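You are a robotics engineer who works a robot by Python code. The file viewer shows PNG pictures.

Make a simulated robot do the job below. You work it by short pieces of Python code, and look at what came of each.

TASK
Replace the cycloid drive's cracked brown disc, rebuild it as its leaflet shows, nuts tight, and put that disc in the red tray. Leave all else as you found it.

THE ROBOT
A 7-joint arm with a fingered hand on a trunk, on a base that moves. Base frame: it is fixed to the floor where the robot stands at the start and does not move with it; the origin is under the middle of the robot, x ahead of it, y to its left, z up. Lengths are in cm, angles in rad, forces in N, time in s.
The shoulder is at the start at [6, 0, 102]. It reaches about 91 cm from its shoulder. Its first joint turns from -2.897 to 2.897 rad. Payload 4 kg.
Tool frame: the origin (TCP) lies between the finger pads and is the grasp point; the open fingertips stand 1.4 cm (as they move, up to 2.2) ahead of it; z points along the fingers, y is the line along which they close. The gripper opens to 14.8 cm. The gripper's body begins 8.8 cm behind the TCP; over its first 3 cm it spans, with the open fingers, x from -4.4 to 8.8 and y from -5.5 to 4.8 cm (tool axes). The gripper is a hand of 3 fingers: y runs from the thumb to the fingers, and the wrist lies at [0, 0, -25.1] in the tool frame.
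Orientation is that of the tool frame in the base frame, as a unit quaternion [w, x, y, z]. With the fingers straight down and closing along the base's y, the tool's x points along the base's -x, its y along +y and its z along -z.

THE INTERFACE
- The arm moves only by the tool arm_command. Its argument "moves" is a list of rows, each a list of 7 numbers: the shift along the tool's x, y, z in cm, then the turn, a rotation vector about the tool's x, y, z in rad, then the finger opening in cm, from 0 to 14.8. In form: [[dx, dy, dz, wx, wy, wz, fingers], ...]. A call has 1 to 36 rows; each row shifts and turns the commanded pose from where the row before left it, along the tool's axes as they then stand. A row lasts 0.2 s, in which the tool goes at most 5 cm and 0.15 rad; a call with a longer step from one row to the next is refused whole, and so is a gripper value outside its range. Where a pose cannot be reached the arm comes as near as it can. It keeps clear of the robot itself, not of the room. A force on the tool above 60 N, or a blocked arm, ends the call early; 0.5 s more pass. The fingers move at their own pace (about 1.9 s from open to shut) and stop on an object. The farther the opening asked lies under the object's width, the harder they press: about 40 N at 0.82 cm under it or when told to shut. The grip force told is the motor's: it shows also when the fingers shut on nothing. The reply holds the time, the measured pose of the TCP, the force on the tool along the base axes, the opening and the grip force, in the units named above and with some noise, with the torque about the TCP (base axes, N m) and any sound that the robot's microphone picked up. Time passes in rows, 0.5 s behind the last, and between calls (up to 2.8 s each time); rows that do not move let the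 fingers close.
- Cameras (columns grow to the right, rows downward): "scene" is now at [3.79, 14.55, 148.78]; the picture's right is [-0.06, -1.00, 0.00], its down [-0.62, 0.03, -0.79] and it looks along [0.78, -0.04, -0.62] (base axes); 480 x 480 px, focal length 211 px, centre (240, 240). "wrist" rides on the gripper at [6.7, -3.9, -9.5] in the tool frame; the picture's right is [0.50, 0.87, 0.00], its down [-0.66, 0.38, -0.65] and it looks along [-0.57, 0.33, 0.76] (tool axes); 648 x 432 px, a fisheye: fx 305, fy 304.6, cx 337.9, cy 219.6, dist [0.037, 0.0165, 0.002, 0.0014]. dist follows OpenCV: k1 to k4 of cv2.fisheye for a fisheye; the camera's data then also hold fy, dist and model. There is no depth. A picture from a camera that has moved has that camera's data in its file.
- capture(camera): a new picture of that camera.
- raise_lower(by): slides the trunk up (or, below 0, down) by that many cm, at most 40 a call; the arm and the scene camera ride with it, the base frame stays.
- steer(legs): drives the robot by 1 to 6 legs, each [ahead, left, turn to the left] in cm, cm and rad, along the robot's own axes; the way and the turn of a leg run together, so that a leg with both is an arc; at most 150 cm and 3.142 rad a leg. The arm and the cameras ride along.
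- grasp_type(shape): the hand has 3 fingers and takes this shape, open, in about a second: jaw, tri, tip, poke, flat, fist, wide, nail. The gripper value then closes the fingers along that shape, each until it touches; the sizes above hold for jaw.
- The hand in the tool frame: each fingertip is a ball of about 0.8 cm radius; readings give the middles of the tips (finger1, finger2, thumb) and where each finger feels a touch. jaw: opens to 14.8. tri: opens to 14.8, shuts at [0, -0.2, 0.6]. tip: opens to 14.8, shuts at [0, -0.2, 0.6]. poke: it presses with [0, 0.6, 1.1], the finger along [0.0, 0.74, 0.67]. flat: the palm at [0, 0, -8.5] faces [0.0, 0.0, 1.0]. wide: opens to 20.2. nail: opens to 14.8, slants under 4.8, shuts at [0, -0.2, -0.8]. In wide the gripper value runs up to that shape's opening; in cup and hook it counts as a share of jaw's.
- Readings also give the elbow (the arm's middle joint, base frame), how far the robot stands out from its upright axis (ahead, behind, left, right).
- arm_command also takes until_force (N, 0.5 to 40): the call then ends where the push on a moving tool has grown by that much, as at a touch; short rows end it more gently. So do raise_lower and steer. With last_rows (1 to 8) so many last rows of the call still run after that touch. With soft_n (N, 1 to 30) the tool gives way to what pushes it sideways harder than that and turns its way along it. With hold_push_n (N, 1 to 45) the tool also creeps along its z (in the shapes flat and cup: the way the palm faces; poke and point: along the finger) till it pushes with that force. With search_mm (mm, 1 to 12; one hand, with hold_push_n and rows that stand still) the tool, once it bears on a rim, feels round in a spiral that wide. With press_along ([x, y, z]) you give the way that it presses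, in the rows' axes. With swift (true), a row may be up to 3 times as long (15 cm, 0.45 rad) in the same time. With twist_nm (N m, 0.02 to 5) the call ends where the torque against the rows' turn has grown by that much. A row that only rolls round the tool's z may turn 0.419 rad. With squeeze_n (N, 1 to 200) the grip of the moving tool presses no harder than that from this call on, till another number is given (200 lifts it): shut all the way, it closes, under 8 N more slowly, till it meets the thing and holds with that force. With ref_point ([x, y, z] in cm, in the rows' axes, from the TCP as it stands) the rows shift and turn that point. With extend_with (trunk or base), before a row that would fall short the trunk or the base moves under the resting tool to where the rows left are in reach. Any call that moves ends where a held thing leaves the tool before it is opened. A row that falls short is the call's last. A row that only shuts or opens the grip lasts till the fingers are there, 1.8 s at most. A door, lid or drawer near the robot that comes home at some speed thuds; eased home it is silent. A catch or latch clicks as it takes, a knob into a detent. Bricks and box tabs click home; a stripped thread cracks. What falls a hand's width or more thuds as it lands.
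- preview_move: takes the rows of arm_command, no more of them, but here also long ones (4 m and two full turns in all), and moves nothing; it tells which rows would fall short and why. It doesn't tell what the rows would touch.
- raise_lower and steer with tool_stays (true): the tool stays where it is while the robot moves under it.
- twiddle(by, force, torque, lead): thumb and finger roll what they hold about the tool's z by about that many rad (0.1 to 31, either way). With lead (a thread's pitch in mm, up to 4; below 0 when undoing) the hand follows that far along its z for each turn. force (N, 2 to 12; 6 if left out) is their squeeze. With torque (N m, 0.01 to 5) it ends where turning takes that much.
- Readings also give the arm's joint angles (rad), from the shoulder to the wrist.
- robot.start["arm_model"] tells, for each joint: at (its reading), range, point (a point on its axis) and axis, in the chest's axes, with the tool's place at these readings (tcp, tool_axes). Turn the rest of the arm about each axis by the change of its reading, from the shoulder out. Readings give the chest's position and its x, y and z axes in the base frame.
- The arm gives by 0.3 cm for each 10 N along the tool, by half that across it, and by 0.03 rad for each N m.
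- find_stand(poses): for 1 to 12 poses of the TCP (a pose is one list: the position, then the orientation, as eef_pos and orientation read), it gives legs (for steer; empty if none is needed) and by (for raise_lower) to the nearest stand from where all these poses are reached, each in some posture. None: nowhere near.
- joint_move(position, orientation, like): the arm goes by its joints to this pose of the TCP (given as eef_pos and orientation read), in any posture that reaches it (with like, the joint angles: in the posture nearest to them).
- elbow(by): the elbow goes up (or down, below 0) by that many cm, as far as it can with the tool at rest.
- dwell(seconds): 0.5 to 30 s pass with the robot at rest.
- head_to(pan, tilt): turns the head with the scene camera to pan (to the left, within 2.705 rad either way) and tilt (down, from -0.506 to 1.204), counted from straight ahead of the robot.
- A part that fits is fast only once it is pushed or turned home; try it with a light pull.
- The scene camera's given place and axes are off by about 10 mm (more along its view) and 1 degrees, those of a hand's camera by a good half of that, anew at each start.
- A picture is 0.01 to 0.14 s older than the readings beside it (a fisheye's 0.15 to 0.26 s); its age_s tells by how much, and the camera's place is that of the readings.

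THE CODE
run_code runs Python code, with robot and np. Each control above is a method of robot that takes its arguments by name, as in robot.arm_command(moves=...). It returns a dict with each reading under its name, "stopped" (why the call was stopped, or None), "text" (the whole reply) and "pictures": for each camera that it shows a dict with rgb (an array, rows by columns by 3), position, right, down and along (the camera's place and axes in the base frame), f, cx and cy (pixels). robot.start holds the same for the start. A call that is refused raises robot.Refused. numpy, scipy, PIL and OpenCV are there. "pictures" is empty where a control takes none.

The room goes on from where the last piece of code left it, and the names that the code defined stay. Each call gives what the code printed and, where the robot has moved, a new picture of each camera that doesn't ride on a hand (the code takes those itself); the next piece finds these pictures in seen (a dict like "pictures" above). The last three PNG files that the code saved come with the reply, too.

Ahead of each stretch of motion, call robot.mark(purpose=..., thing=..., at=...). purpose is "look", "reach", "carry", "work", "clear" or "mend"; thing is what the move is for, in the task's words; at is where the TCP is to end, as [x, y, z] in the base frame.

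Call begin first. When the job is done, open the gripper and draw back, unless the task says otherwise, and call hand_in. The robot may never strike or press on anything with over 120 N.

Request:
begin()

```text
The code runs in /workdir/runs/start0.
clock: 0.0
eef_pos: [26.68, -21.17, 104.7]
orientation: [0.0, 0.0, 1.0, 0.0]
force: [-0.3, 0.2, -0.4]
torque: [0.02, -0.03, 0.01]
width: 14.8
gripper_force: 0.1
shape: jaw
fingertips: [[7.08, 4.09, 0.61], [-7.13, 4.08, 0.62], [0.0, -8.19, 0.58]]
joint angles: [0.23, -0.202, -0.49, 2.046, -0.099, 1.276, -2.253]
elbow: [1.95, -0.76, 135.63]
trunk travel left (down, up): [-45.5, 13.5]
robot x, y, heading: [-0.02, 0.03, 0.001]
stands out: [35.0, 28.5, 32.8, 30.4]
chest position: [0.12, 0.01, 102.0]
chest axes: [[1.0, 0.0, 0.0], [0.0, 1.0, 0.0], [0.0, 0.0, 1.0]]
head pan, tilt: [-0.056, 0.667]
at 0 s; pictures: scene
```

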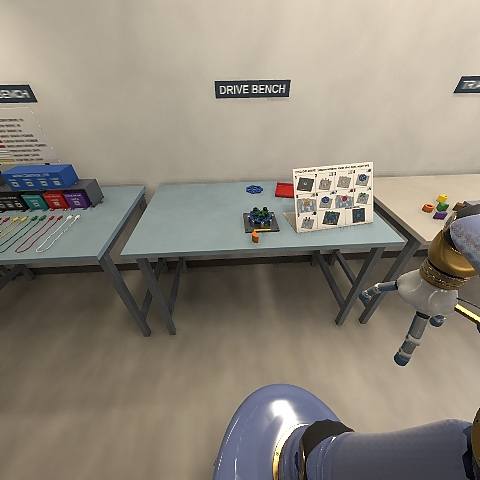

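```python
import numpy as np, cv2, os, json
from PIL import Image
st=robot.start
for k,v in st.items():
    if k not in('pictures','text'): print(k, v)
p=st['pictures']['scene']
print({k:v for k,v in p.items() if k!='rgb'})
im=Image.fromarray(p['rgb']).crop((220,150,400,260)).resize((1260,770),Image.LANCZOS); im.save('a.png')
w=robot.capture(camera='wrist')
print(w.keys())
print({k:v for k,v in w['pictures']['wrist'].items() if k!='rgb'})
Image.fromarray(w['pictures']['wrist']['rgb']).save('w.png')
print([m for m in dir(robot) if not m.startswith('_')])
```

```text
stopped None
clock 0.0
eef_pos [26.68, -21.17, 104.7]
orientation [0.0, 0.0, 1.0, 0.0]
force [-0.3, 0.2, -0.4]
torque [0.02, -0.03, 0.01]
width 14.8
gripper_force 0.1
shape jaw
fingertips [[7.08, 4.09, 0.61], [-7.13, 4.08, 0.62], [0.0, -8.19, 0.58]]
joint angles [0.23, -0.202, -0.49, 2.046, -0.099, 1.276, -2.253]
elbow [1.95, -0.76, 135.63]
trunk travel left (down, up) [-45.5, 13.5]
robot x, y, heading [-0.02, 0.03, 0.001]
stands out [35.0, 28.5, 32.8, 30.4]
chest position [0.12, 0.01, 102.0]
chest axes [[1.0, 0.0, 0.0], [0.0, 1.0, 0.0], [0.0, 0.0, 1.0]]
head pan, tilt [-0.056, 0.667]
arm_model {'at': [0.22951, -0.20298, -0.49009, 2.0464, -0.09931, 1.27618, -2.25287], 'range': [[-2.86234, 2.86234], [-1.46608, 2.05949], [-2.56563, 2.56563], [0.03491, 2.56563], [-2.86234, 2.86234], [-2.00713, 2.00713], [-3.00197, 3.00197]], 'point': [[6.0, 0.0, -16.17], [6.0, 0.0, 0.02], [4.02, 0.46, 9.91], [2.08, -0.85, 33.64], [10.35, -8.04, 34.11], [26.69, -21.31, 27.73], [26.69, -21.31, 20.73]], 'axis': [[0.0, 0.0, -1.0], [0.2275, 0.9738, 0.0], [-0.1963, 0.0459, 0.9795], [0.6497, 0.7542, 0.0949], [0.7428, -0.6033, -0.2903], [0.6305, 0.7762, 0.0], [0.0, 0.0, -1.0]], 'slides': [False, False, False, False, False, False, False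], 'tcp': [26.69, -21.31, 2.66], 'tool_axes': [[-1.0, 0.0001, 0.0], [0.0001, 1.0, 0.0], [0.0, 0.0, -1.0]]}
{'position': array([  3.79,  14.55, 148.78]), 'right': array([-0.0556, -0.9985,  0.    ]), 'down': array([-0.6174,  0.0343, -0.7859]), 'along': array([ 0.7847, -0.0437, -0.6183]), 'f': 211.2, 'cx': 240.0, 'cy': 240.0, 'age_s': 0.044}
dict_keys(['stopped', 'text', 'taken', 'pictures'])
{'position': array([ 19.82, -25.15, 114.11]), 'right': array([-4.998e-01,  8.662e-01, -1.000e-04]), 'down': array([0.6548, 0.3779, 0.6546]), 'along': array([ 0.5671,  0.3271, -0.756 ]), 'f': 305.0, 'cx': 337.9, 'cy': 219.6, 'fy': 304.6, 'dist': array([0.037 , 0.0165, 0.002 , 0.0014]), 'model': 'fisheye', 'age_s': 0.215}
['Refused', 'start']
at 0 s; pictures: a.png, w.png
```

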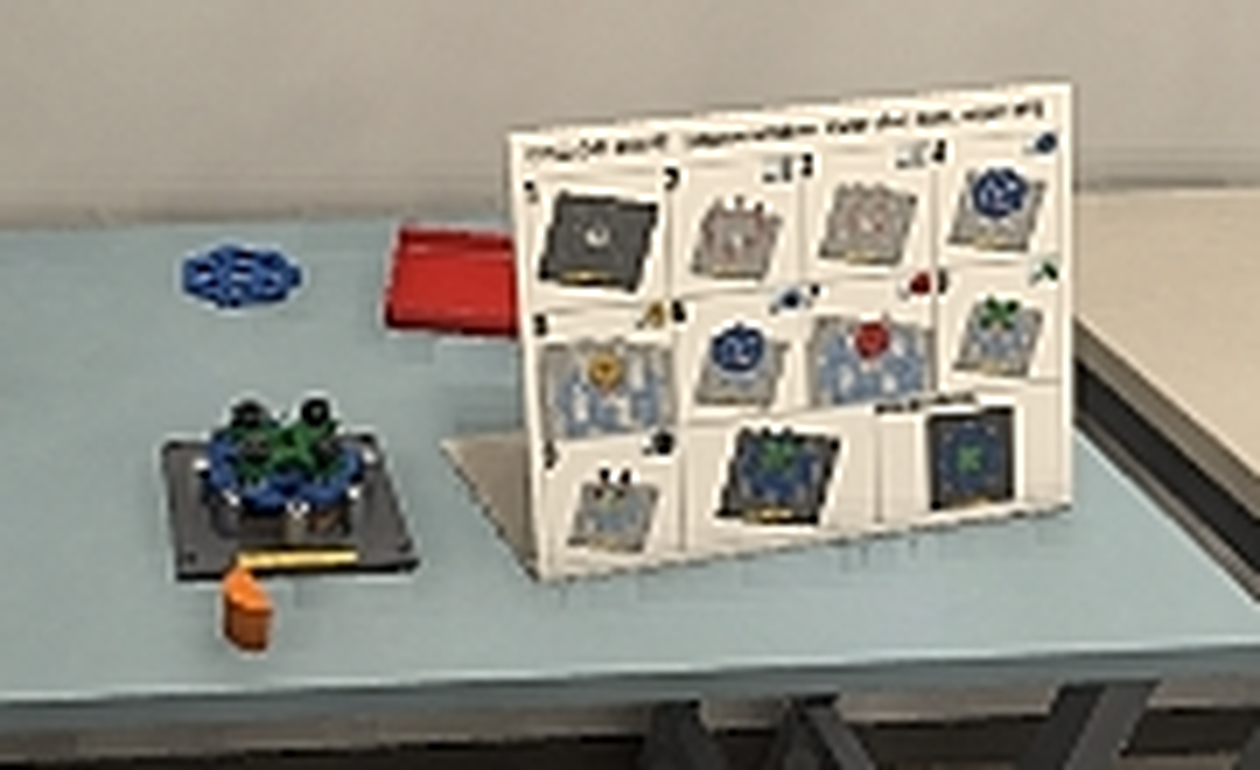

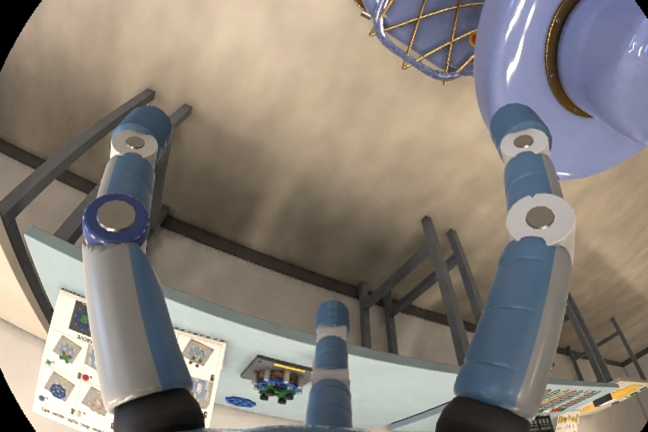

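```python
from scipy.spatial.transform import Rotation as Rot
def ray(p,u,v):
    if p.get('model')=='fisheye':
        K=np.array([[p['f'],0,p['cx']],[0,p['fy'],p['cy']],[0,0,1.]])
        x=(u-p['cx'])/p['f']; y=(v-p['cy'])/p['fy']; td=np.hypot(x,y); th=td; k=p['dist']
        for i in range(30):
            th-= (th*(1+k[0]*th**2+k[1]*th**4+k[2]*th**6+k[3]*th**8)-td)/(1+3*k[0]*th**2+5*k[1]*th**4+7*k[2]*th**6+9*k[3]*th**8)
        s=np.sin(th)/max(td,1e-9)
        d=p['right']*x*s+p['down']*y*s+p['along']*np.cos(th)
    else:
        d=p['right']*(u-p['cx'])/p['f']+p['down']*(v-p['cy'])/p['f']+p['along']
    return d/np.linalg.norm(d)
def hit(p,u,v,z):
    d=ray(p,u,v); return p['position']+d*(z-p['position'][2])/d[2]
def proj(p,P):
    P=np.asarray(P,float); q=P-p['position']; x=q@p['right']; y=q@p['down']; z=q@p['along']
    if p.get('model')=='fisheye':
        r=np.hypot(x,y); th=np.arctan2(r,z); k=p['dist']
        td=th*(1+k[0]*th**2+k[1]*th**4+k[2]*th**6+k[3]*th**8)
        return np.stack([p['cx']+p['f']*td*x/np.maximum(r,1e-9),p['cy']+p['fy']*td*y/np.maximum(r,1e-9)],-1)
    return np.stack([p['cx']+p['f']*x/z,p['cy']+p['f']*y/z],-1)
def tri(obs):
    A=np.zeros((3,3));b=np.zeros(3)
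    for p,u,v in obs:
        d=ray(p,u,v);M=np.eye(3)-np.outer(d,d);A+=M;b+=M@p['position']
    P=np.linalg.solve(A,b)
    return P,[np.round(proj(p,P)-[u,v],1) for p,u,v in obs]
S0=st['pictures']['scene'];W0=w['pictures']['wrist']
for uv in [(172,333),(340,323),(148,335)]: print(hit(S0,*uv,0))
for z in (70,75,80):
    print(z,[np.round(hit(S0,*uv,z),1) for uv in [(121,254),(406,242),(160,184),(261,222),(255,189),(284,190),(296,233),(373,223),(255,240)]])
print(tri([(S0,406,242),(W0,25,232)]))
print(tri([(S0,255,189),(W0,240,402)]))
print(tri([(S0,296.5,232.5),(W0,224,340)]))
Image.fromarray(W0['rgb'][::-1,::-1]).crop((300,0,648,220)).resize((1392,880),Image.LANCZOS).save('w.png')
```

```text
[85.67066482 59.73650904  0.        ]
[ 86.55080138 -66.16549546   0.        ]
[85.11580947 76.81141083  0.        ]
70 [array([94.9, 75.8, 70. ]), array([ 96.3, -89.7,  70. ]), array([190.1,  77.1,  70. ]), array([122.6,  -6.3,  70. ]), array([174.7,  -8. ,  70. ]), array([171.3, -32.8,  70. ]), array([108.9, -26.6,  70. ]), array([117.3, -81.3,  70. ]), array([ 1.033e+02, -1.000e-01,  7.000e+01])]
75 [array([89.1, 71.9, 75. ]), array([ 90.5, -83.1,  75. ]), array([178.3,  73.1,  75. ]), array([115.1,  -5. ,  75. ]), array([163.9,  -6.6,  75. ]), array([160.7, -29.8,  75. ]), array([102.3, -24. ,  75. ]), array([110. , -75.2,  75. ]), array([97. ,  0.9, 75. ])]
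80 [array([83.3, 68. , 80. ]), array([ 84.6, -76.5,  80. ]), array([166.5,  69.2,  80. ]), array([107.6,  -3.7,  80. ]), array([153. ,  -5.2,  80. ]), array([150.1, -26.8,  80. ]), array([ 95.6, -21.4,  80. ]), array([102.8, -69.1,  80. ]), array([90.6,  1.8, 80. ])]
(array([ 75.07052221, -64.55552644,  86.33033267]), [array([-4.3,  3.1]), array([-10.1,   3.8])])
(array([131.7843704 ,  -1.46874051,  87.84843256]), [array([-1.5,  2.8]), array([-3.8,  4.1])])
(array([ 85.83192948, -17.35988539,  85.98574541]), [array([-1.4,  2.7]), array([-4.5,  4.7])])
at 0 s; pictures: w.png
```

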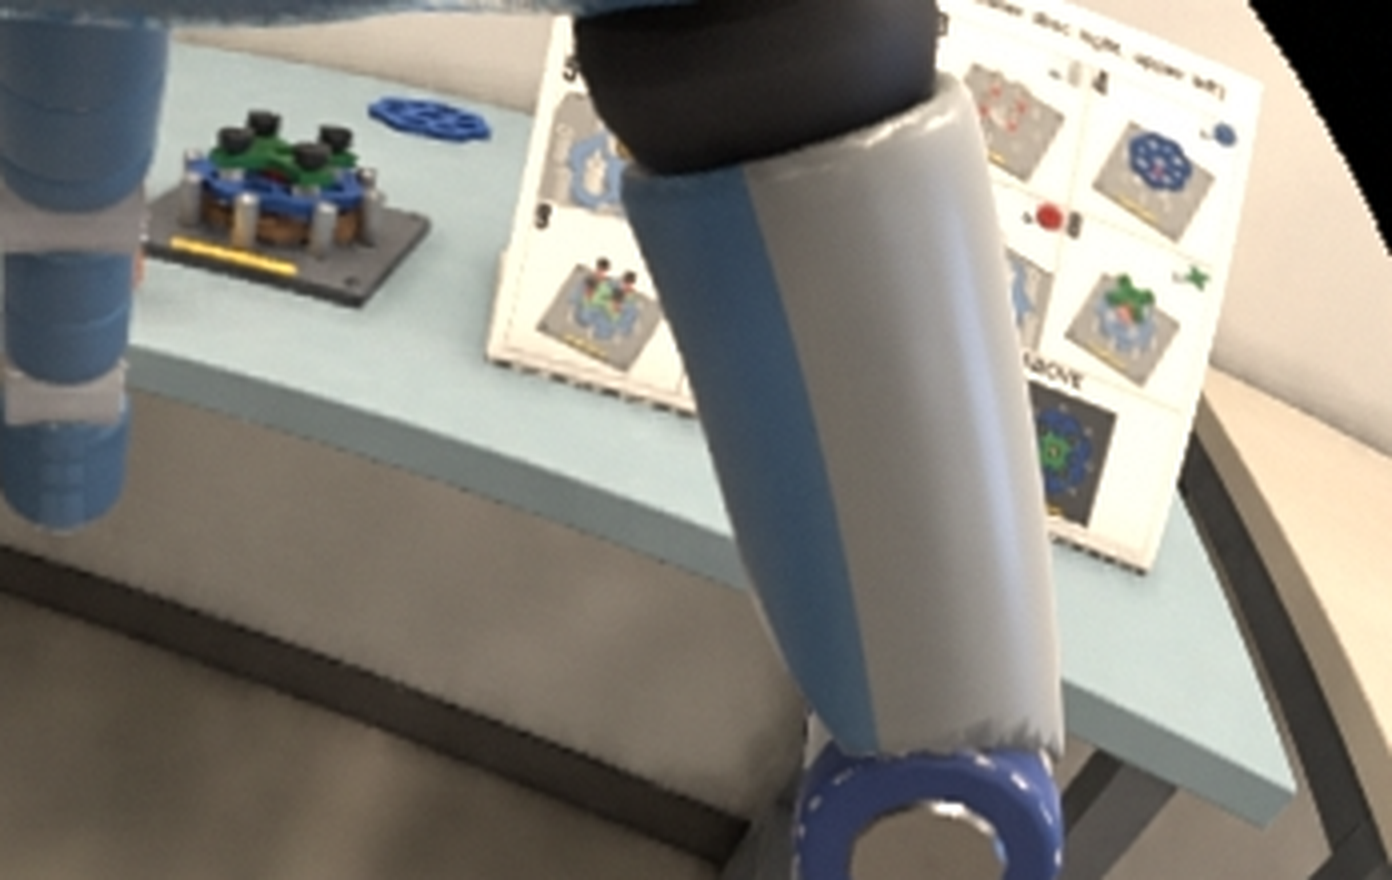

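```python
robot.mark(purpose="reach",thing="cycloid drive on the bench",at=[66.7,-21.2,104.7])
r=robot.steer(legs=[[40,0,0]])
print(r['text'])
S1=robot.capture(camera='scene')['pictures']['scene']
W1=robot.capture(camera='wrist')['pictures']['wrist']
Image.fromarray(W1['rgb'][::-1,::-1]).resize((1296,864),Image.LANCZOS).save('w.png')
Image.fromarray(S1['rgb']).resize((1200,1200),Image.LANCZOS).save('s.png')
```

```text
clock: 3.2
eef_pos: [66.24, -21.73, 104.65]
orientation: [0.0, 0.005, 1.0, 0.0]
force: [-0.2, -0.4, 0.7]
torque: [0.01, 0.0, -0.02]
width: 14.8
gripper_force: 0.1
shape: jaw
fingertips: [[7.08, 4.09, 0.61], [-7.13, 4.08, 0.62], [0.0, -8.19, 0.58]]
joint angles: [0.23, -0.202, -0.49, 2.046, -0.099, 1.276, -2.253]
elbow: [42.15, -0.97, 135.79]
trunk travel left (down, up): [-45.5, 13.5]
robot x, y, heading: [40.13, 0.05, -0.005]
stands out: [34.9, 31.8, 32.8, 30.4]
chest position: [39.88, -0.18, 102.11]
chest axes: [[0.9999, -0.011, 0.0006], [0.011, 0.9999, 0.0], [-0.0006, 0.0, 1.0]]
head pan, tilt: [-0.056, 0.667]
at 3 s; pictures: scene, w.png, s.png
```

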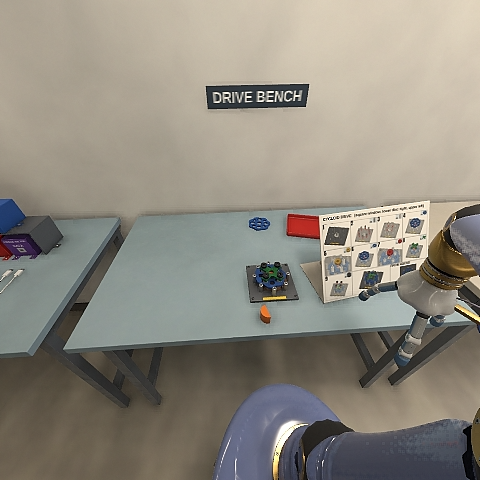

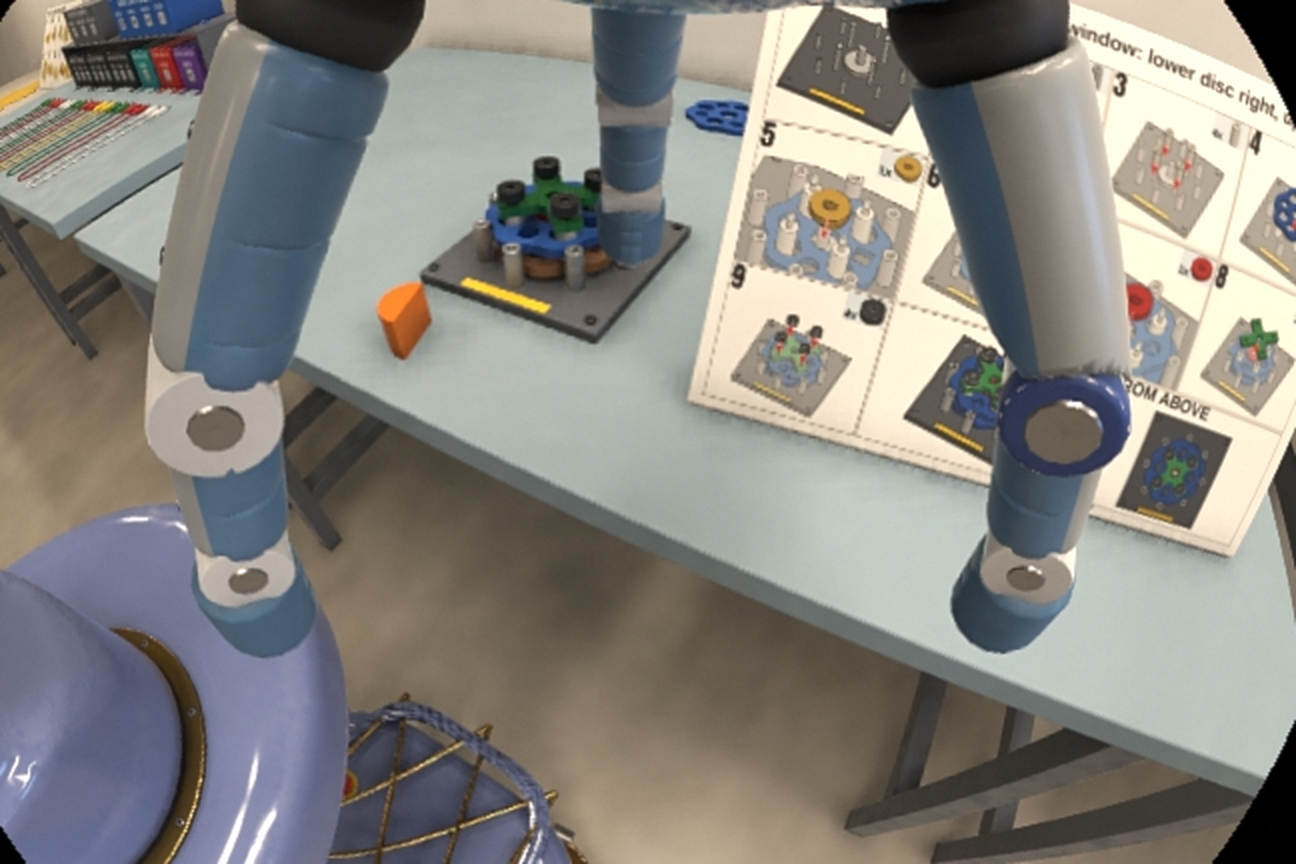

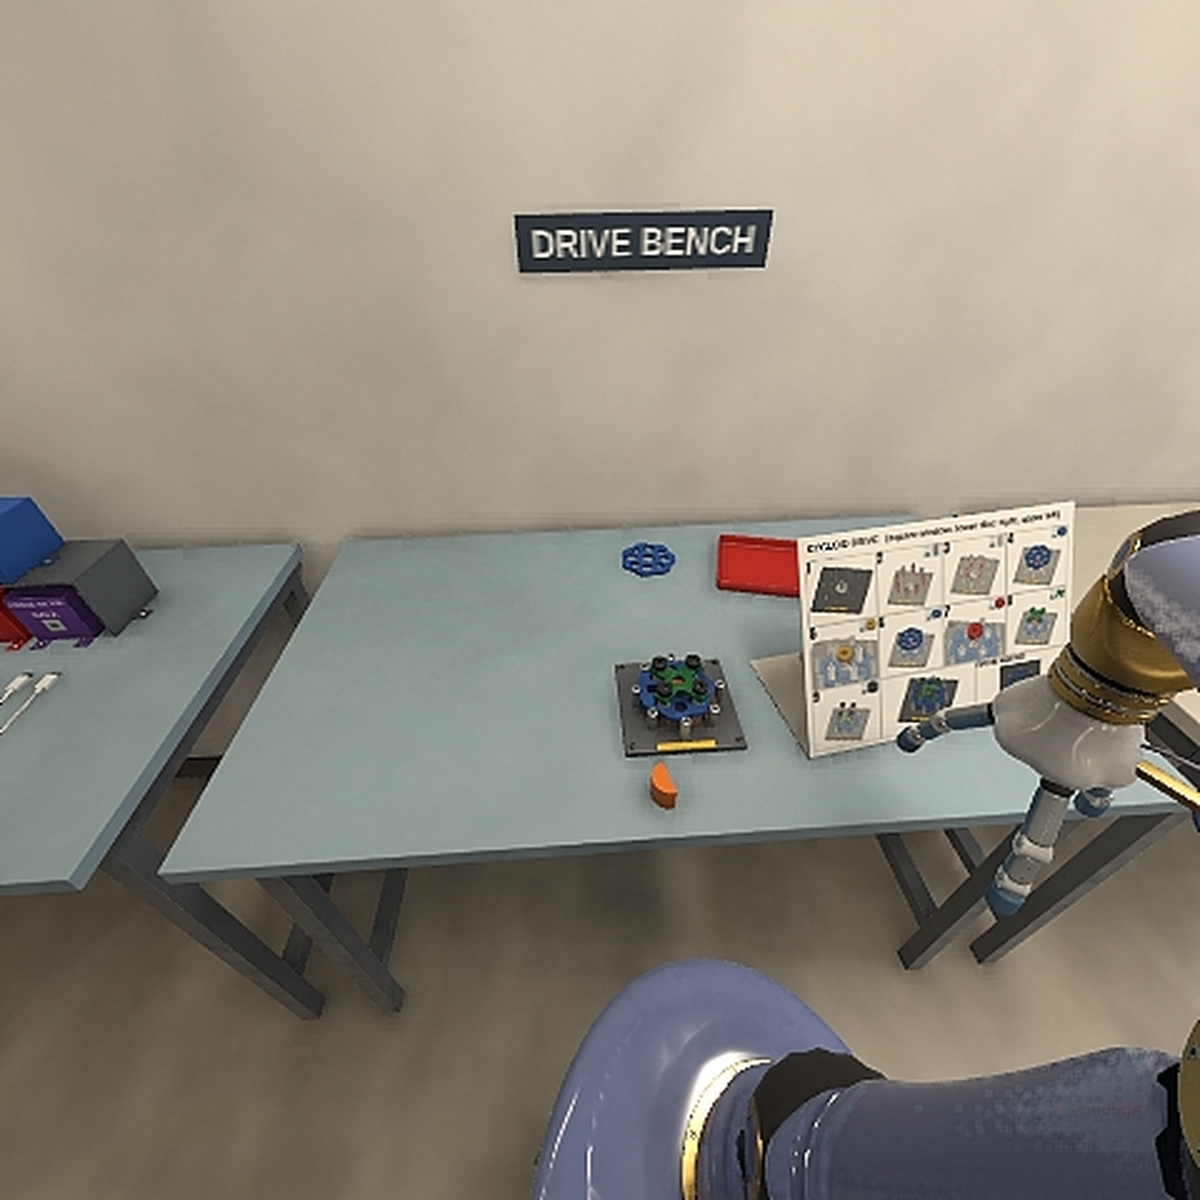

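```python
def cap(cam,n=4):
    ps=[robot.capture(camera=cam)['pictures'][cam] for i in range(n)]
    p=dict(ps[-1]); p['rgb']=np.clip(np.mean([q['rgb'].astype(float) for q in ps],0),0,255).astype(np.uint8)
    for k in('position','right','down','along'): p[k]=np.mean([q[k] for q in ps],0)
    return p
def zoom(p,box,s,name,flip=False):
    im=Image.fromarray(p['rgb']).crop(box); im=im.resize((im.width*s,im.height*s),Image.LANCZOS)
    if flip: im=im.rotate(180)
    im.save(name)
S1=cap('scene',6);W1=cap('wrist',6)
zoom(S1,(310,195,440,310),10,'a.png')
zoom(S1,(235,205,335,330),9,'b.png')
zoom(W1,(0,140,310,432),4,'c.png',True)
for a,b in [((121,254),(64,349)),((160,184),(137.5,215.5)),((255,189),(259.5,224)),((296.5,232.5),(324,302.5)),((245.5,231.5),(250,302)),((279.5,231),(299,300)),((373,162),(429.5,201))]:
    print(tri([(S0,*a),(S1,*b)]))
print(tri([(S1,299,299.5),(W1,648-595/2,432-338/2)]))
print(tri([(S1,250,301.5),(W1,648-421/2,432-272/2)]))
print(tri([(S1,324,302.5),(W1,648-690/2,432-402/2)]))
```

```text
(array([75.28555201, 62.6389261 , 86.9549297 ]), [array([-0.1, -0. ]), array([0.1, 0. ])])
(array([140.91451083,  60.80654177,  90.9982384 ]), [array([-0.4, -0.3]), array([0.6, 0.3])])
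(array([130.14277891,  -1.6373775 ,  90.44664376]), [array([-0.8,  0.2]), array([ 1. , -0.2])])
(array([ 84.86365177, -17.13708732,  88.19853035]), [array([-0.6,  0.2]), array([ 0.9, -0.3])])
(array([86.07345124,  7.73440019, 89.01612309]), [array([-0.9,  0.1]), array([ 1.3, -0.1])])
(array([86.23986744, -8.98417423, 88.43532202]), [array([-0.7,  0.2]), array([ 1.1, -0.3])])
(array([106.18365117, -56.98355627, 114.01668217]), [array([-0.7,  0.8]), array([ 1.3, -1.1])])
(array([86.45680927, -8.83206211, 87.20803789]), [array([-0.2,  1.9]), array([-2.6,  3.9])])
(array([86.94567352,  8.069005  , 87.03362035]), [array([-0.2,  1.8]), array([-2. ,  3.1])])
(array([ 84.55412003, -16.95085655,  87.08515349]), [array([-0.1,  2.5]), array([-3.7,  5.6])])
at 3 s; pictures: a.png, b.png, c.png
```

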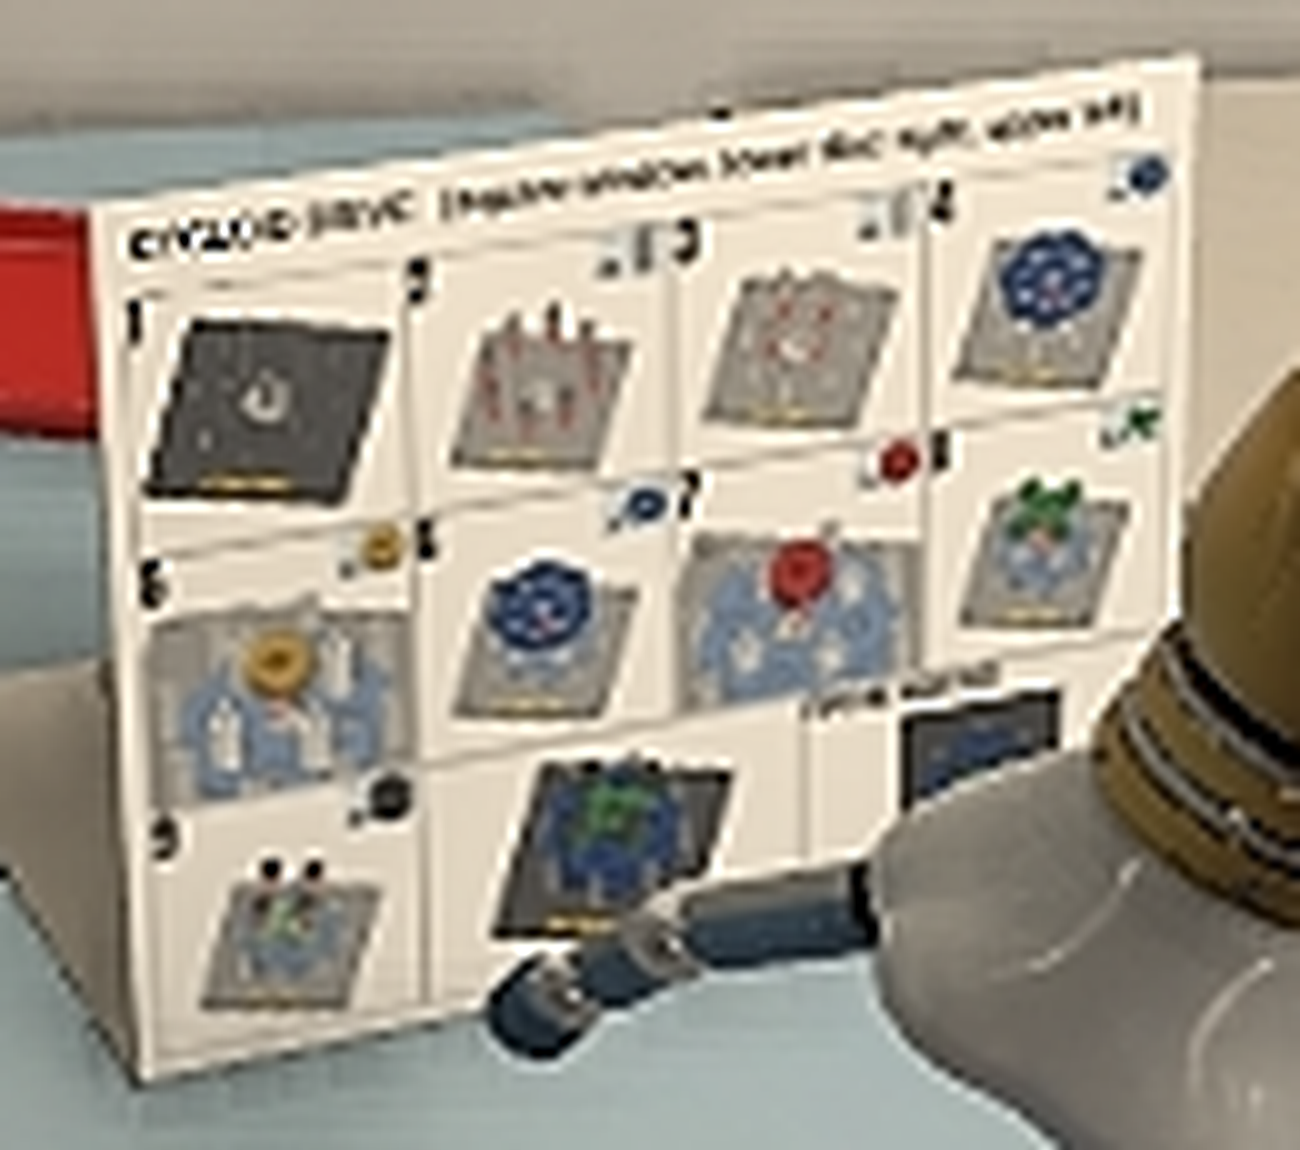

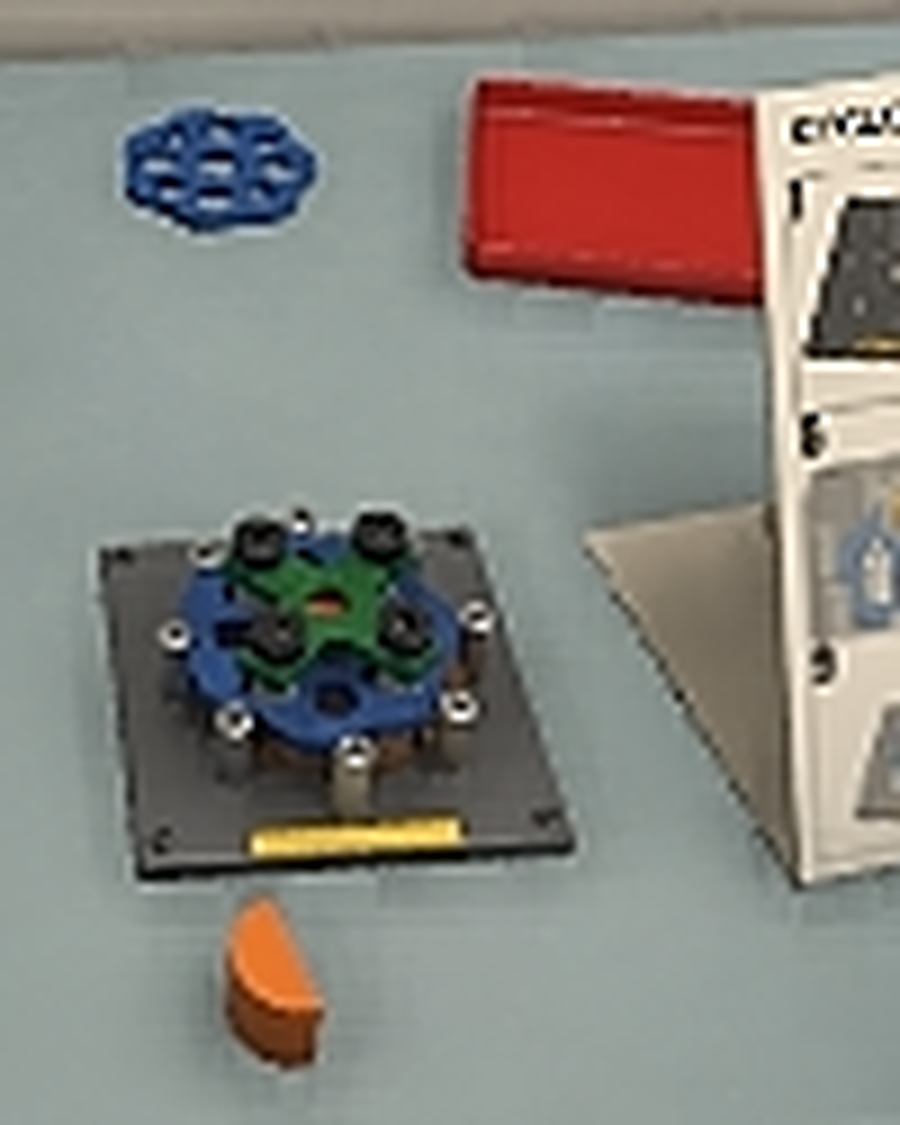

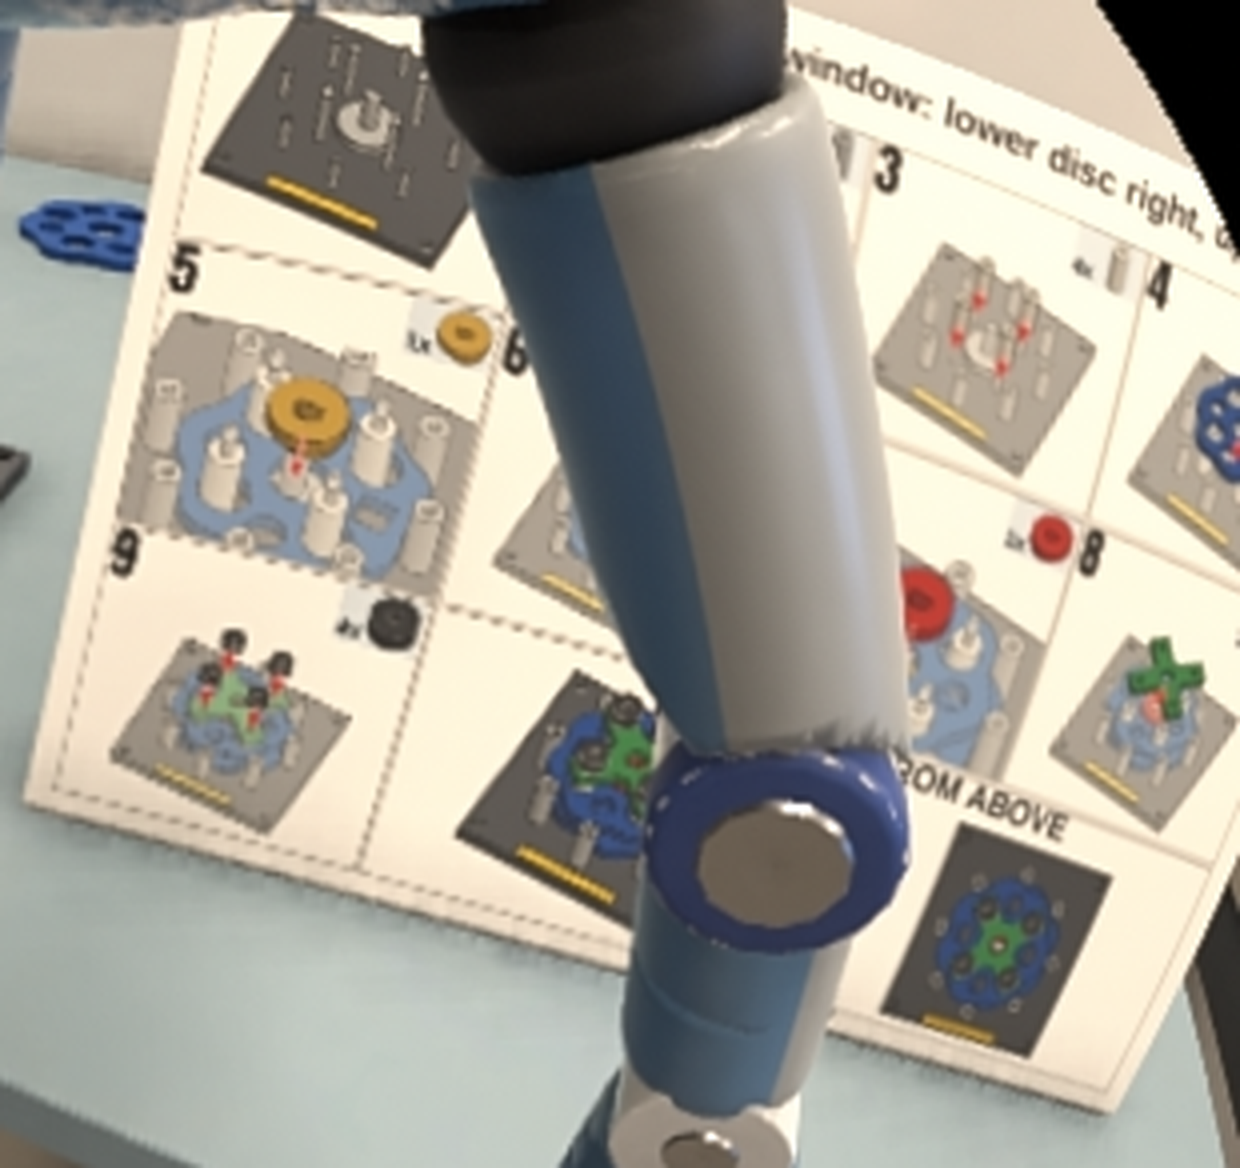

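```python
for z in (86,87,88):
    print(z,[np.round(hit(S1,*uv,z),1) for uv in [(259.5,224),(287,235),(288,214),(319,238),(64,349),(400,326),(265,319),(324,302.5),(300,265)]])
for z in (80,85,90,95): print(z,hit(S1,280,384,z),hit(S1,215,470,z),hit(W1,648-345/2,432-700/2,z),hit(W1,648-160/2,432-505/2,z))
for P in ([134,-3,89],[130,-22,93],[95,0,92]):
    print(robot.find_stand(poses=[P+[0,0,1,0]])['text'])
print(robot.find_stand(poses=[[134,-3,89,0,0,1,0],[130,-22,93,0,0,1,0],[95,0,92,0,0,1,0]])['text'])
zoom(W1,(280,220,480,380),7,'c.png',True)
zoom(W0,(350,0,648,200),4,'b.png',True)
```

```text
86 [array([136.6,  -2.3,  86. ]), array([126. , -14.5,  86. ]), array([145.6, -19.9,  86. ]), array([122.5, -29.5,  86. ]), array([75.8, 63.4, 86. ]), array([ 76.1, -38.7,  86. ]), array([81.4,  3.6, 86. ]), array([ 86.3, -17.9,  86. ]), array([104.9, -14.9,  86. ])]
87 [array([135.1,  -2. ,  87. ]), array([124.6, -14.1,  87. ]), array([144. , -19.4,  87. ]), array([121.3, -28.8,  87. ]), array([75.3, 62.6, 87. ]), array([ 75.6, -37.8,  87. ]), array([80.8,  3.8, 87. ]), array([ 85.6, -17.4,  87. ]), array([104. , -14.4,  87. ])]
88 [array([133.6,  -1.7,  88. ]), array([123.3, -13.6,  88. ]), array([142.4, -18.8,  88. ]), array([120. , -28.1,  88. ]), array([74.8, 61.8, 88. ]), array([ 75.1, -37. ,  88. ]), array([80.2,  4. , 88. ]), array([ 84.9, -16.9,  88. ]), array([103., -14.,  88.])]
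80 [64.7353182   1.60878213 80.        ] [49.42522465 19.47907728 80.        ] [58.77939253 -7.59260216 80.        ] [60.14972608 16.21226198 80.        ]
85 [63.21123284  2.53283112 85.        ] [49.01411498 19.10403531 85.        ] [ 58.85570555 -10.23074315  85.        ] [60.02516934 10.08469499 85.        ]
90 [61.68714748  3.4568801  90.        ] [48.60300531 18.72899334 90.        ] [ 58.93201858 -12.86888414  90.        ] [59.9006126  3.957128  90.       ]
95 [60.16306212  4.38092909 95.        ] [48.19189563 18.35395138 95.        ] [ 59.00833161 -15.50702513  95.        ] [59.77605586 -2.17043898 95.        ]
legs: [[37.5, 0.0, 0.0], [0.0, 0.0, 0.262]]
by: -10.0
legs: [[37.5, -22.5, 0.0], [0.0, 0.0, 0.262]]
by: -10.0
legs: []
by: 0.0
legs: [[37.5, -15.0, 0.0], [0.0, 0.0, 0.262]]
by: -10.0
at 3 s; pictures: scene, c.png, b.png
```

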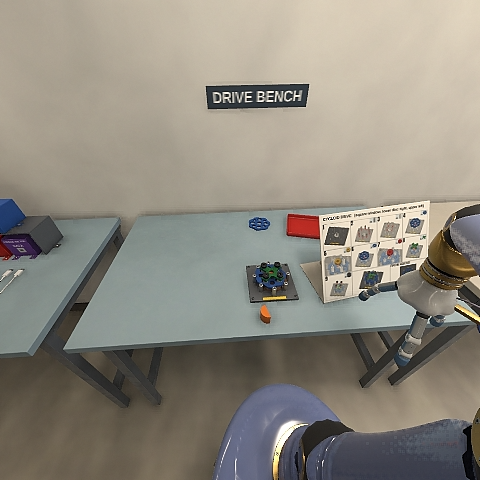

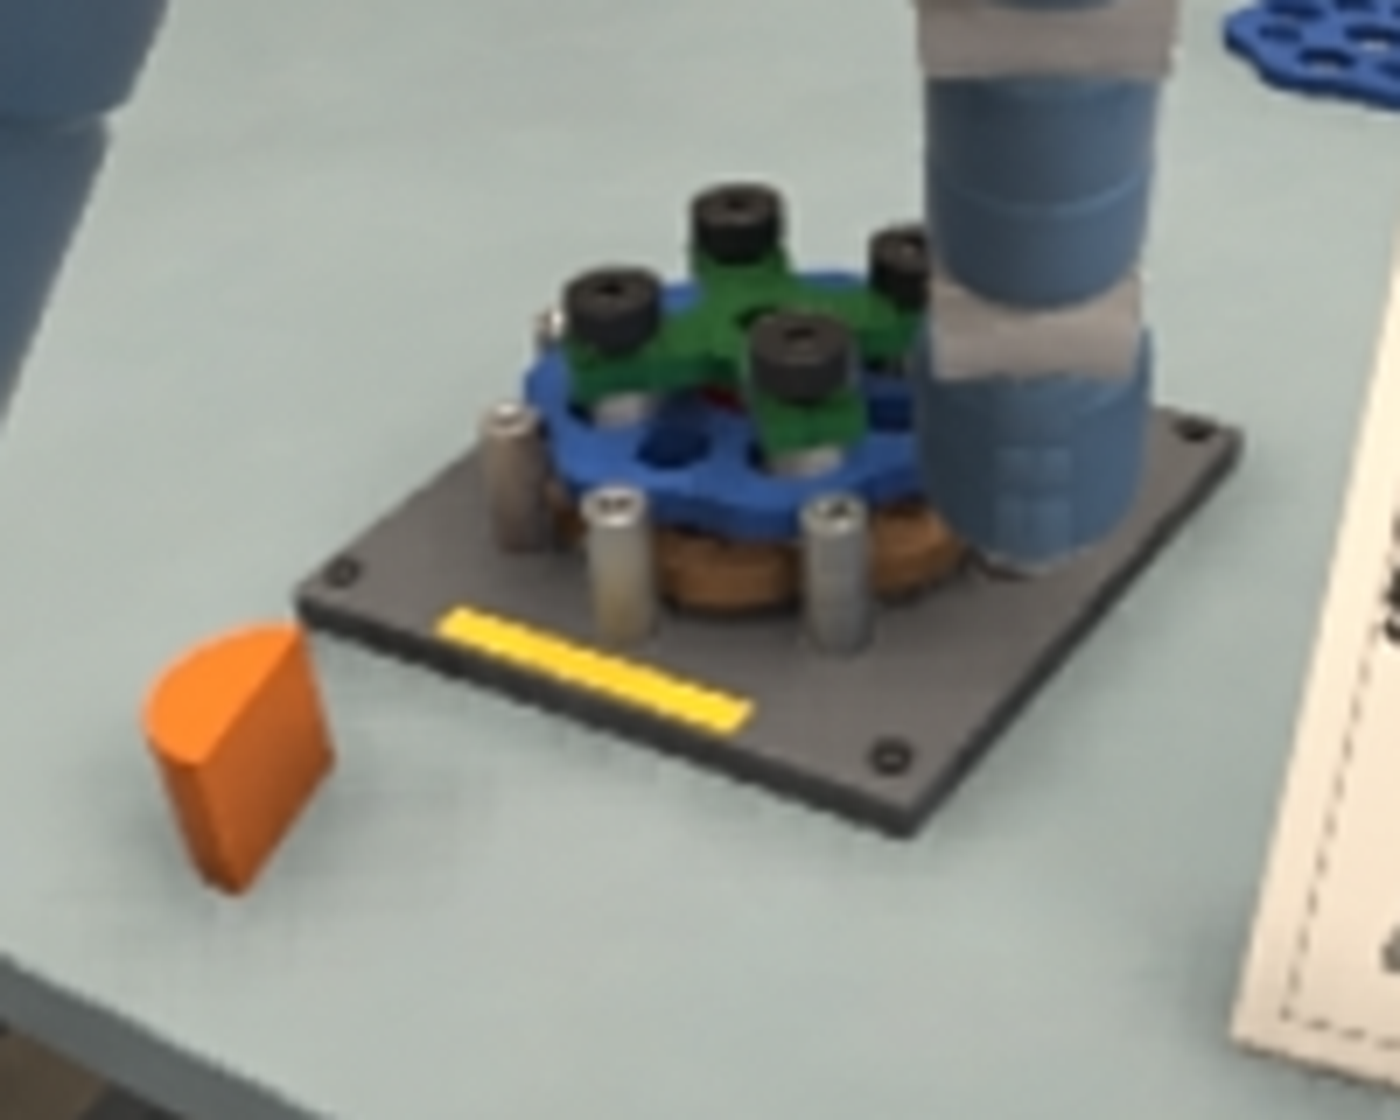

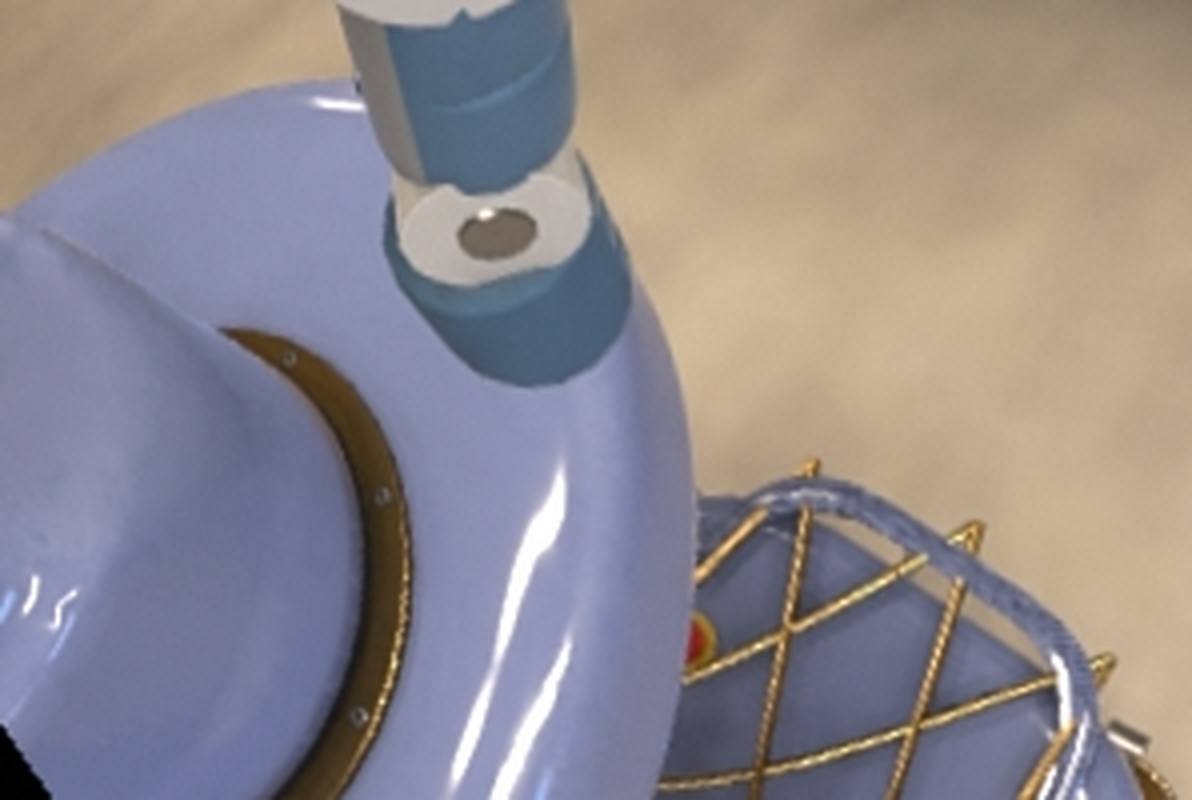

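```python
print(tri([(S0,292.5,169),(S1,319.5,215.5)]))
ps=[robot.capture(camera='wrist')['pictures']['wrist'] for i in range(8)]
print(np.std([q['position'] for q in ps],0),np.std([q['along'] for q in ps],0))
print(robot.capture(camera='wrist')['text'])
from scipy.interpolate import CubicSpline, PchipInterpolator
RD=Rot.from_quat([0,1,0,0])  # xyzw : fingers down
def Ryaw(deg): return Rot.from_euler('z',deg,degrees=True)*RD
def q2R(q): return Rot.from_quat([q[1],q[2],q[3],q[0]])
def R2q(R): q=R.as_quat(); return [float(q[3]),float(q[0]),float(q[1]),float(q[2])]
class ST: pass
G=ST(); G.r=r; G.grip=14.8; G.log=[]
def pose(): return np.array(G.r['eef_pos'],float), q2R(G.r['orientation'])
def yawof(R):
    x=R.apply([-1,0,0]); return np.degrees(np.arctan2(x[1],x[0]))
def rows_from(P,Rs,gs,p0,R0):
    rows=[]
    for p,R,g in zip(P,Rs,gs):
        d=R0.inv().apply(p-p0); w=(R0.inv()*R).as_rotvec()
        rows.append([float(x) for x in (*d,*w,g)]); p0,R0=p,R
    return rows
def plan(wps,v=3.5,wv=0.13,start=None,nmin=1,ease=True):
    """wps: list of (pos,R or yaw,grip); smooth path through them"""
    p0,R0=start if start else pose()
    P=[p0];RV=[np.zeros(3)];Gs=[G.grip];Rprev=R0
    for p,R,g in wps:
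        if R is None: R=Rprev
        if not isinstance(R,Rot): R=Ryaw(R)
        P.append(np.array(p,float)); RV.append(RV[-1]+(R*Rprev.inv()).as_rotvec()); Gs.append(Gs[-1] if g is None else g); Rprev=R
    P=np.array(P);RV=np.array(RV);Gs=np.array(Gs)
    seg=np.maximum(np.maximum(np.linalg.norm(np.diff(P,axis=0),axis=1)/v,np.linalg.norm(np.diff(RV,axis=0),axis=1)/wv),0.05)
    t=np.r_[0,np.cumsum(seg)]
    f=PchipInterpolator(t,np.c_[P,RV,Gs])
    tt=np.linspace(0,t[-1],600);X=f(tt)
    ds=np.maximum(np.maximum(np.linalg.norm(np.diff(X[:,:3],axis=0),axis=1)/v,np.linalg.norm(np.diff(X[:,3:6],axis=0),axis=1)/wv),1e-6)
    s=np.r_[0,np.cumsum(ds)];L=s[-1]
    if ease and L>1.5:
        n=max(int(np.ceil(L+1.2)),nmin); wt=np.ones(n); wt[0]=0.5; wt[-1]=0.4
        if n>5: wt[-2]=0.8
    else:
        n=max(int(np.ceil(L)),nmin); wt=np.ones(n)
    sk=np.cumsum(wt)/wt.sum()*L
    Y=f(np.interp(sk,s,tt))
    Rs=[Rot.from_rotvec(y[3:6])*R0 for y in Y]
    corr=(Rprev*Rs[-1].inv()).as_rotvec()
    Rs=[Rot.from_rotvec(corr*k/L)*R for k,R in zip(sk,Rs)]
    return rows_from(Y[:,:3],Rs,np.clip(Y[:,6],0,20.2),p0,R0)
def show(r):
    R=q2R(r['orientation']); z=R.apply([0,0,1])
    print('t',r['clock'],'pos',r['eef_pos'],'yaw %.1f tilt(%.3f,%.3f)'%(yawof(R),z[0],z[1]),'F',r['force'],'T',r['torque'],'w',r['width'],'gf',r['gripper_force'],'stop',r['stopped'])
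    known=('clock','eef_pos','orientation','force','torque','width','gripper_force','shape','fingertips','joint angles','elbow','trunk travel left (down, up)','robot x, y, heading','stands out','chest position','chest axes','head pan, tilt')
    for l in r['text'].split('\n'):
        if l.split(':')[0] not in known: print('   ',l)
def cmd(rows,**kw):
    r=robot.arm_command(moves=rows,**kw); G.r=r; G.grip=rows[-1][6]; G.log.append(r); show(r); return r
def go(wps,v=3.5,wv=0.13,nmin=1,still=0,**kw):
    rows=plan(wps,v,wv,nmin=nmin); rows+= [[0,0,0,0,0,0,rows[-1][6]]]*still
    return cmd(rows,**kw)
rows=plan([([76,-6,106],-10,None),([88,-1,105],-30,None)])
print(len(rows)); print(robot.preview_move(moves=rows)['text'])
```

```text
(array([ 98.69854346, -14.58076061, 114.20283035]), [array([-0.7,  0.5]), array([ 1.1, -0.7])])
[7.10542736e-15 0.00000000e+00 0.00000000e+00] [1.11022302e-16 5.55111512e-17 0.00000000e+00]
taken
11
every row is in reach
fingertips at the last pose, as now bent (base frame): [[84.0, 6.0, 104.4], [96.3, -1.1, 104.4], [84.0, -8.2, 104.4]]
at 3 s; pictures: scene
```

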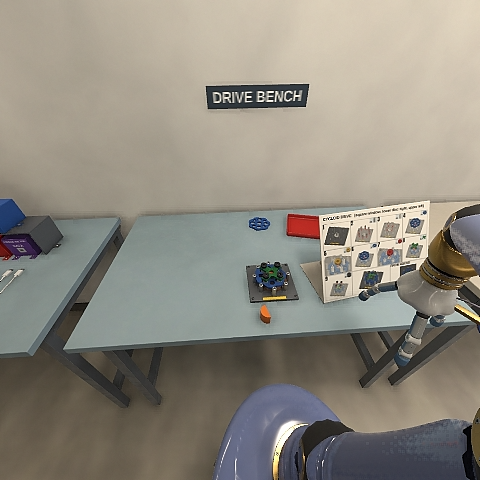

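```python
robot.mark(purpose="reach",thing="first nut of the cycloid drive",at=[87,-1,103])
go([([75,-7,105.5],-12,None),([87,-1,103],-30,None)])
robot_t=None
W2=cap('wrist',4)
def savew(p,name='w.png',s=2): Image.fromarray(p['rgb'][::-1,::-1]).resize((648*s,432*s),Image.LANCZOS).save(name)
savew(W2); print(G.r['joint angles'],G.r['elbow'],W2['position'])
```

```text
t 5.9 pos [87.0, -1.07, 103.02] yaw -30.3 tilt(-0.001,-0.002) F [0.0, -0.2, -1.1] T [0.03, 0.04, 0.01] w 14.8 gf 0.1 stop None
    joints allow a turn about the tool's z of: [4.189, -1.92]
[-0.005, 0.168, -0.017, 1.717, 0.0, 1.258, -1.065] [55.01, -0.62, 134.56] [ 79.09  -1.15 112.49]
at 6 s; pictures: scene, w.png
```

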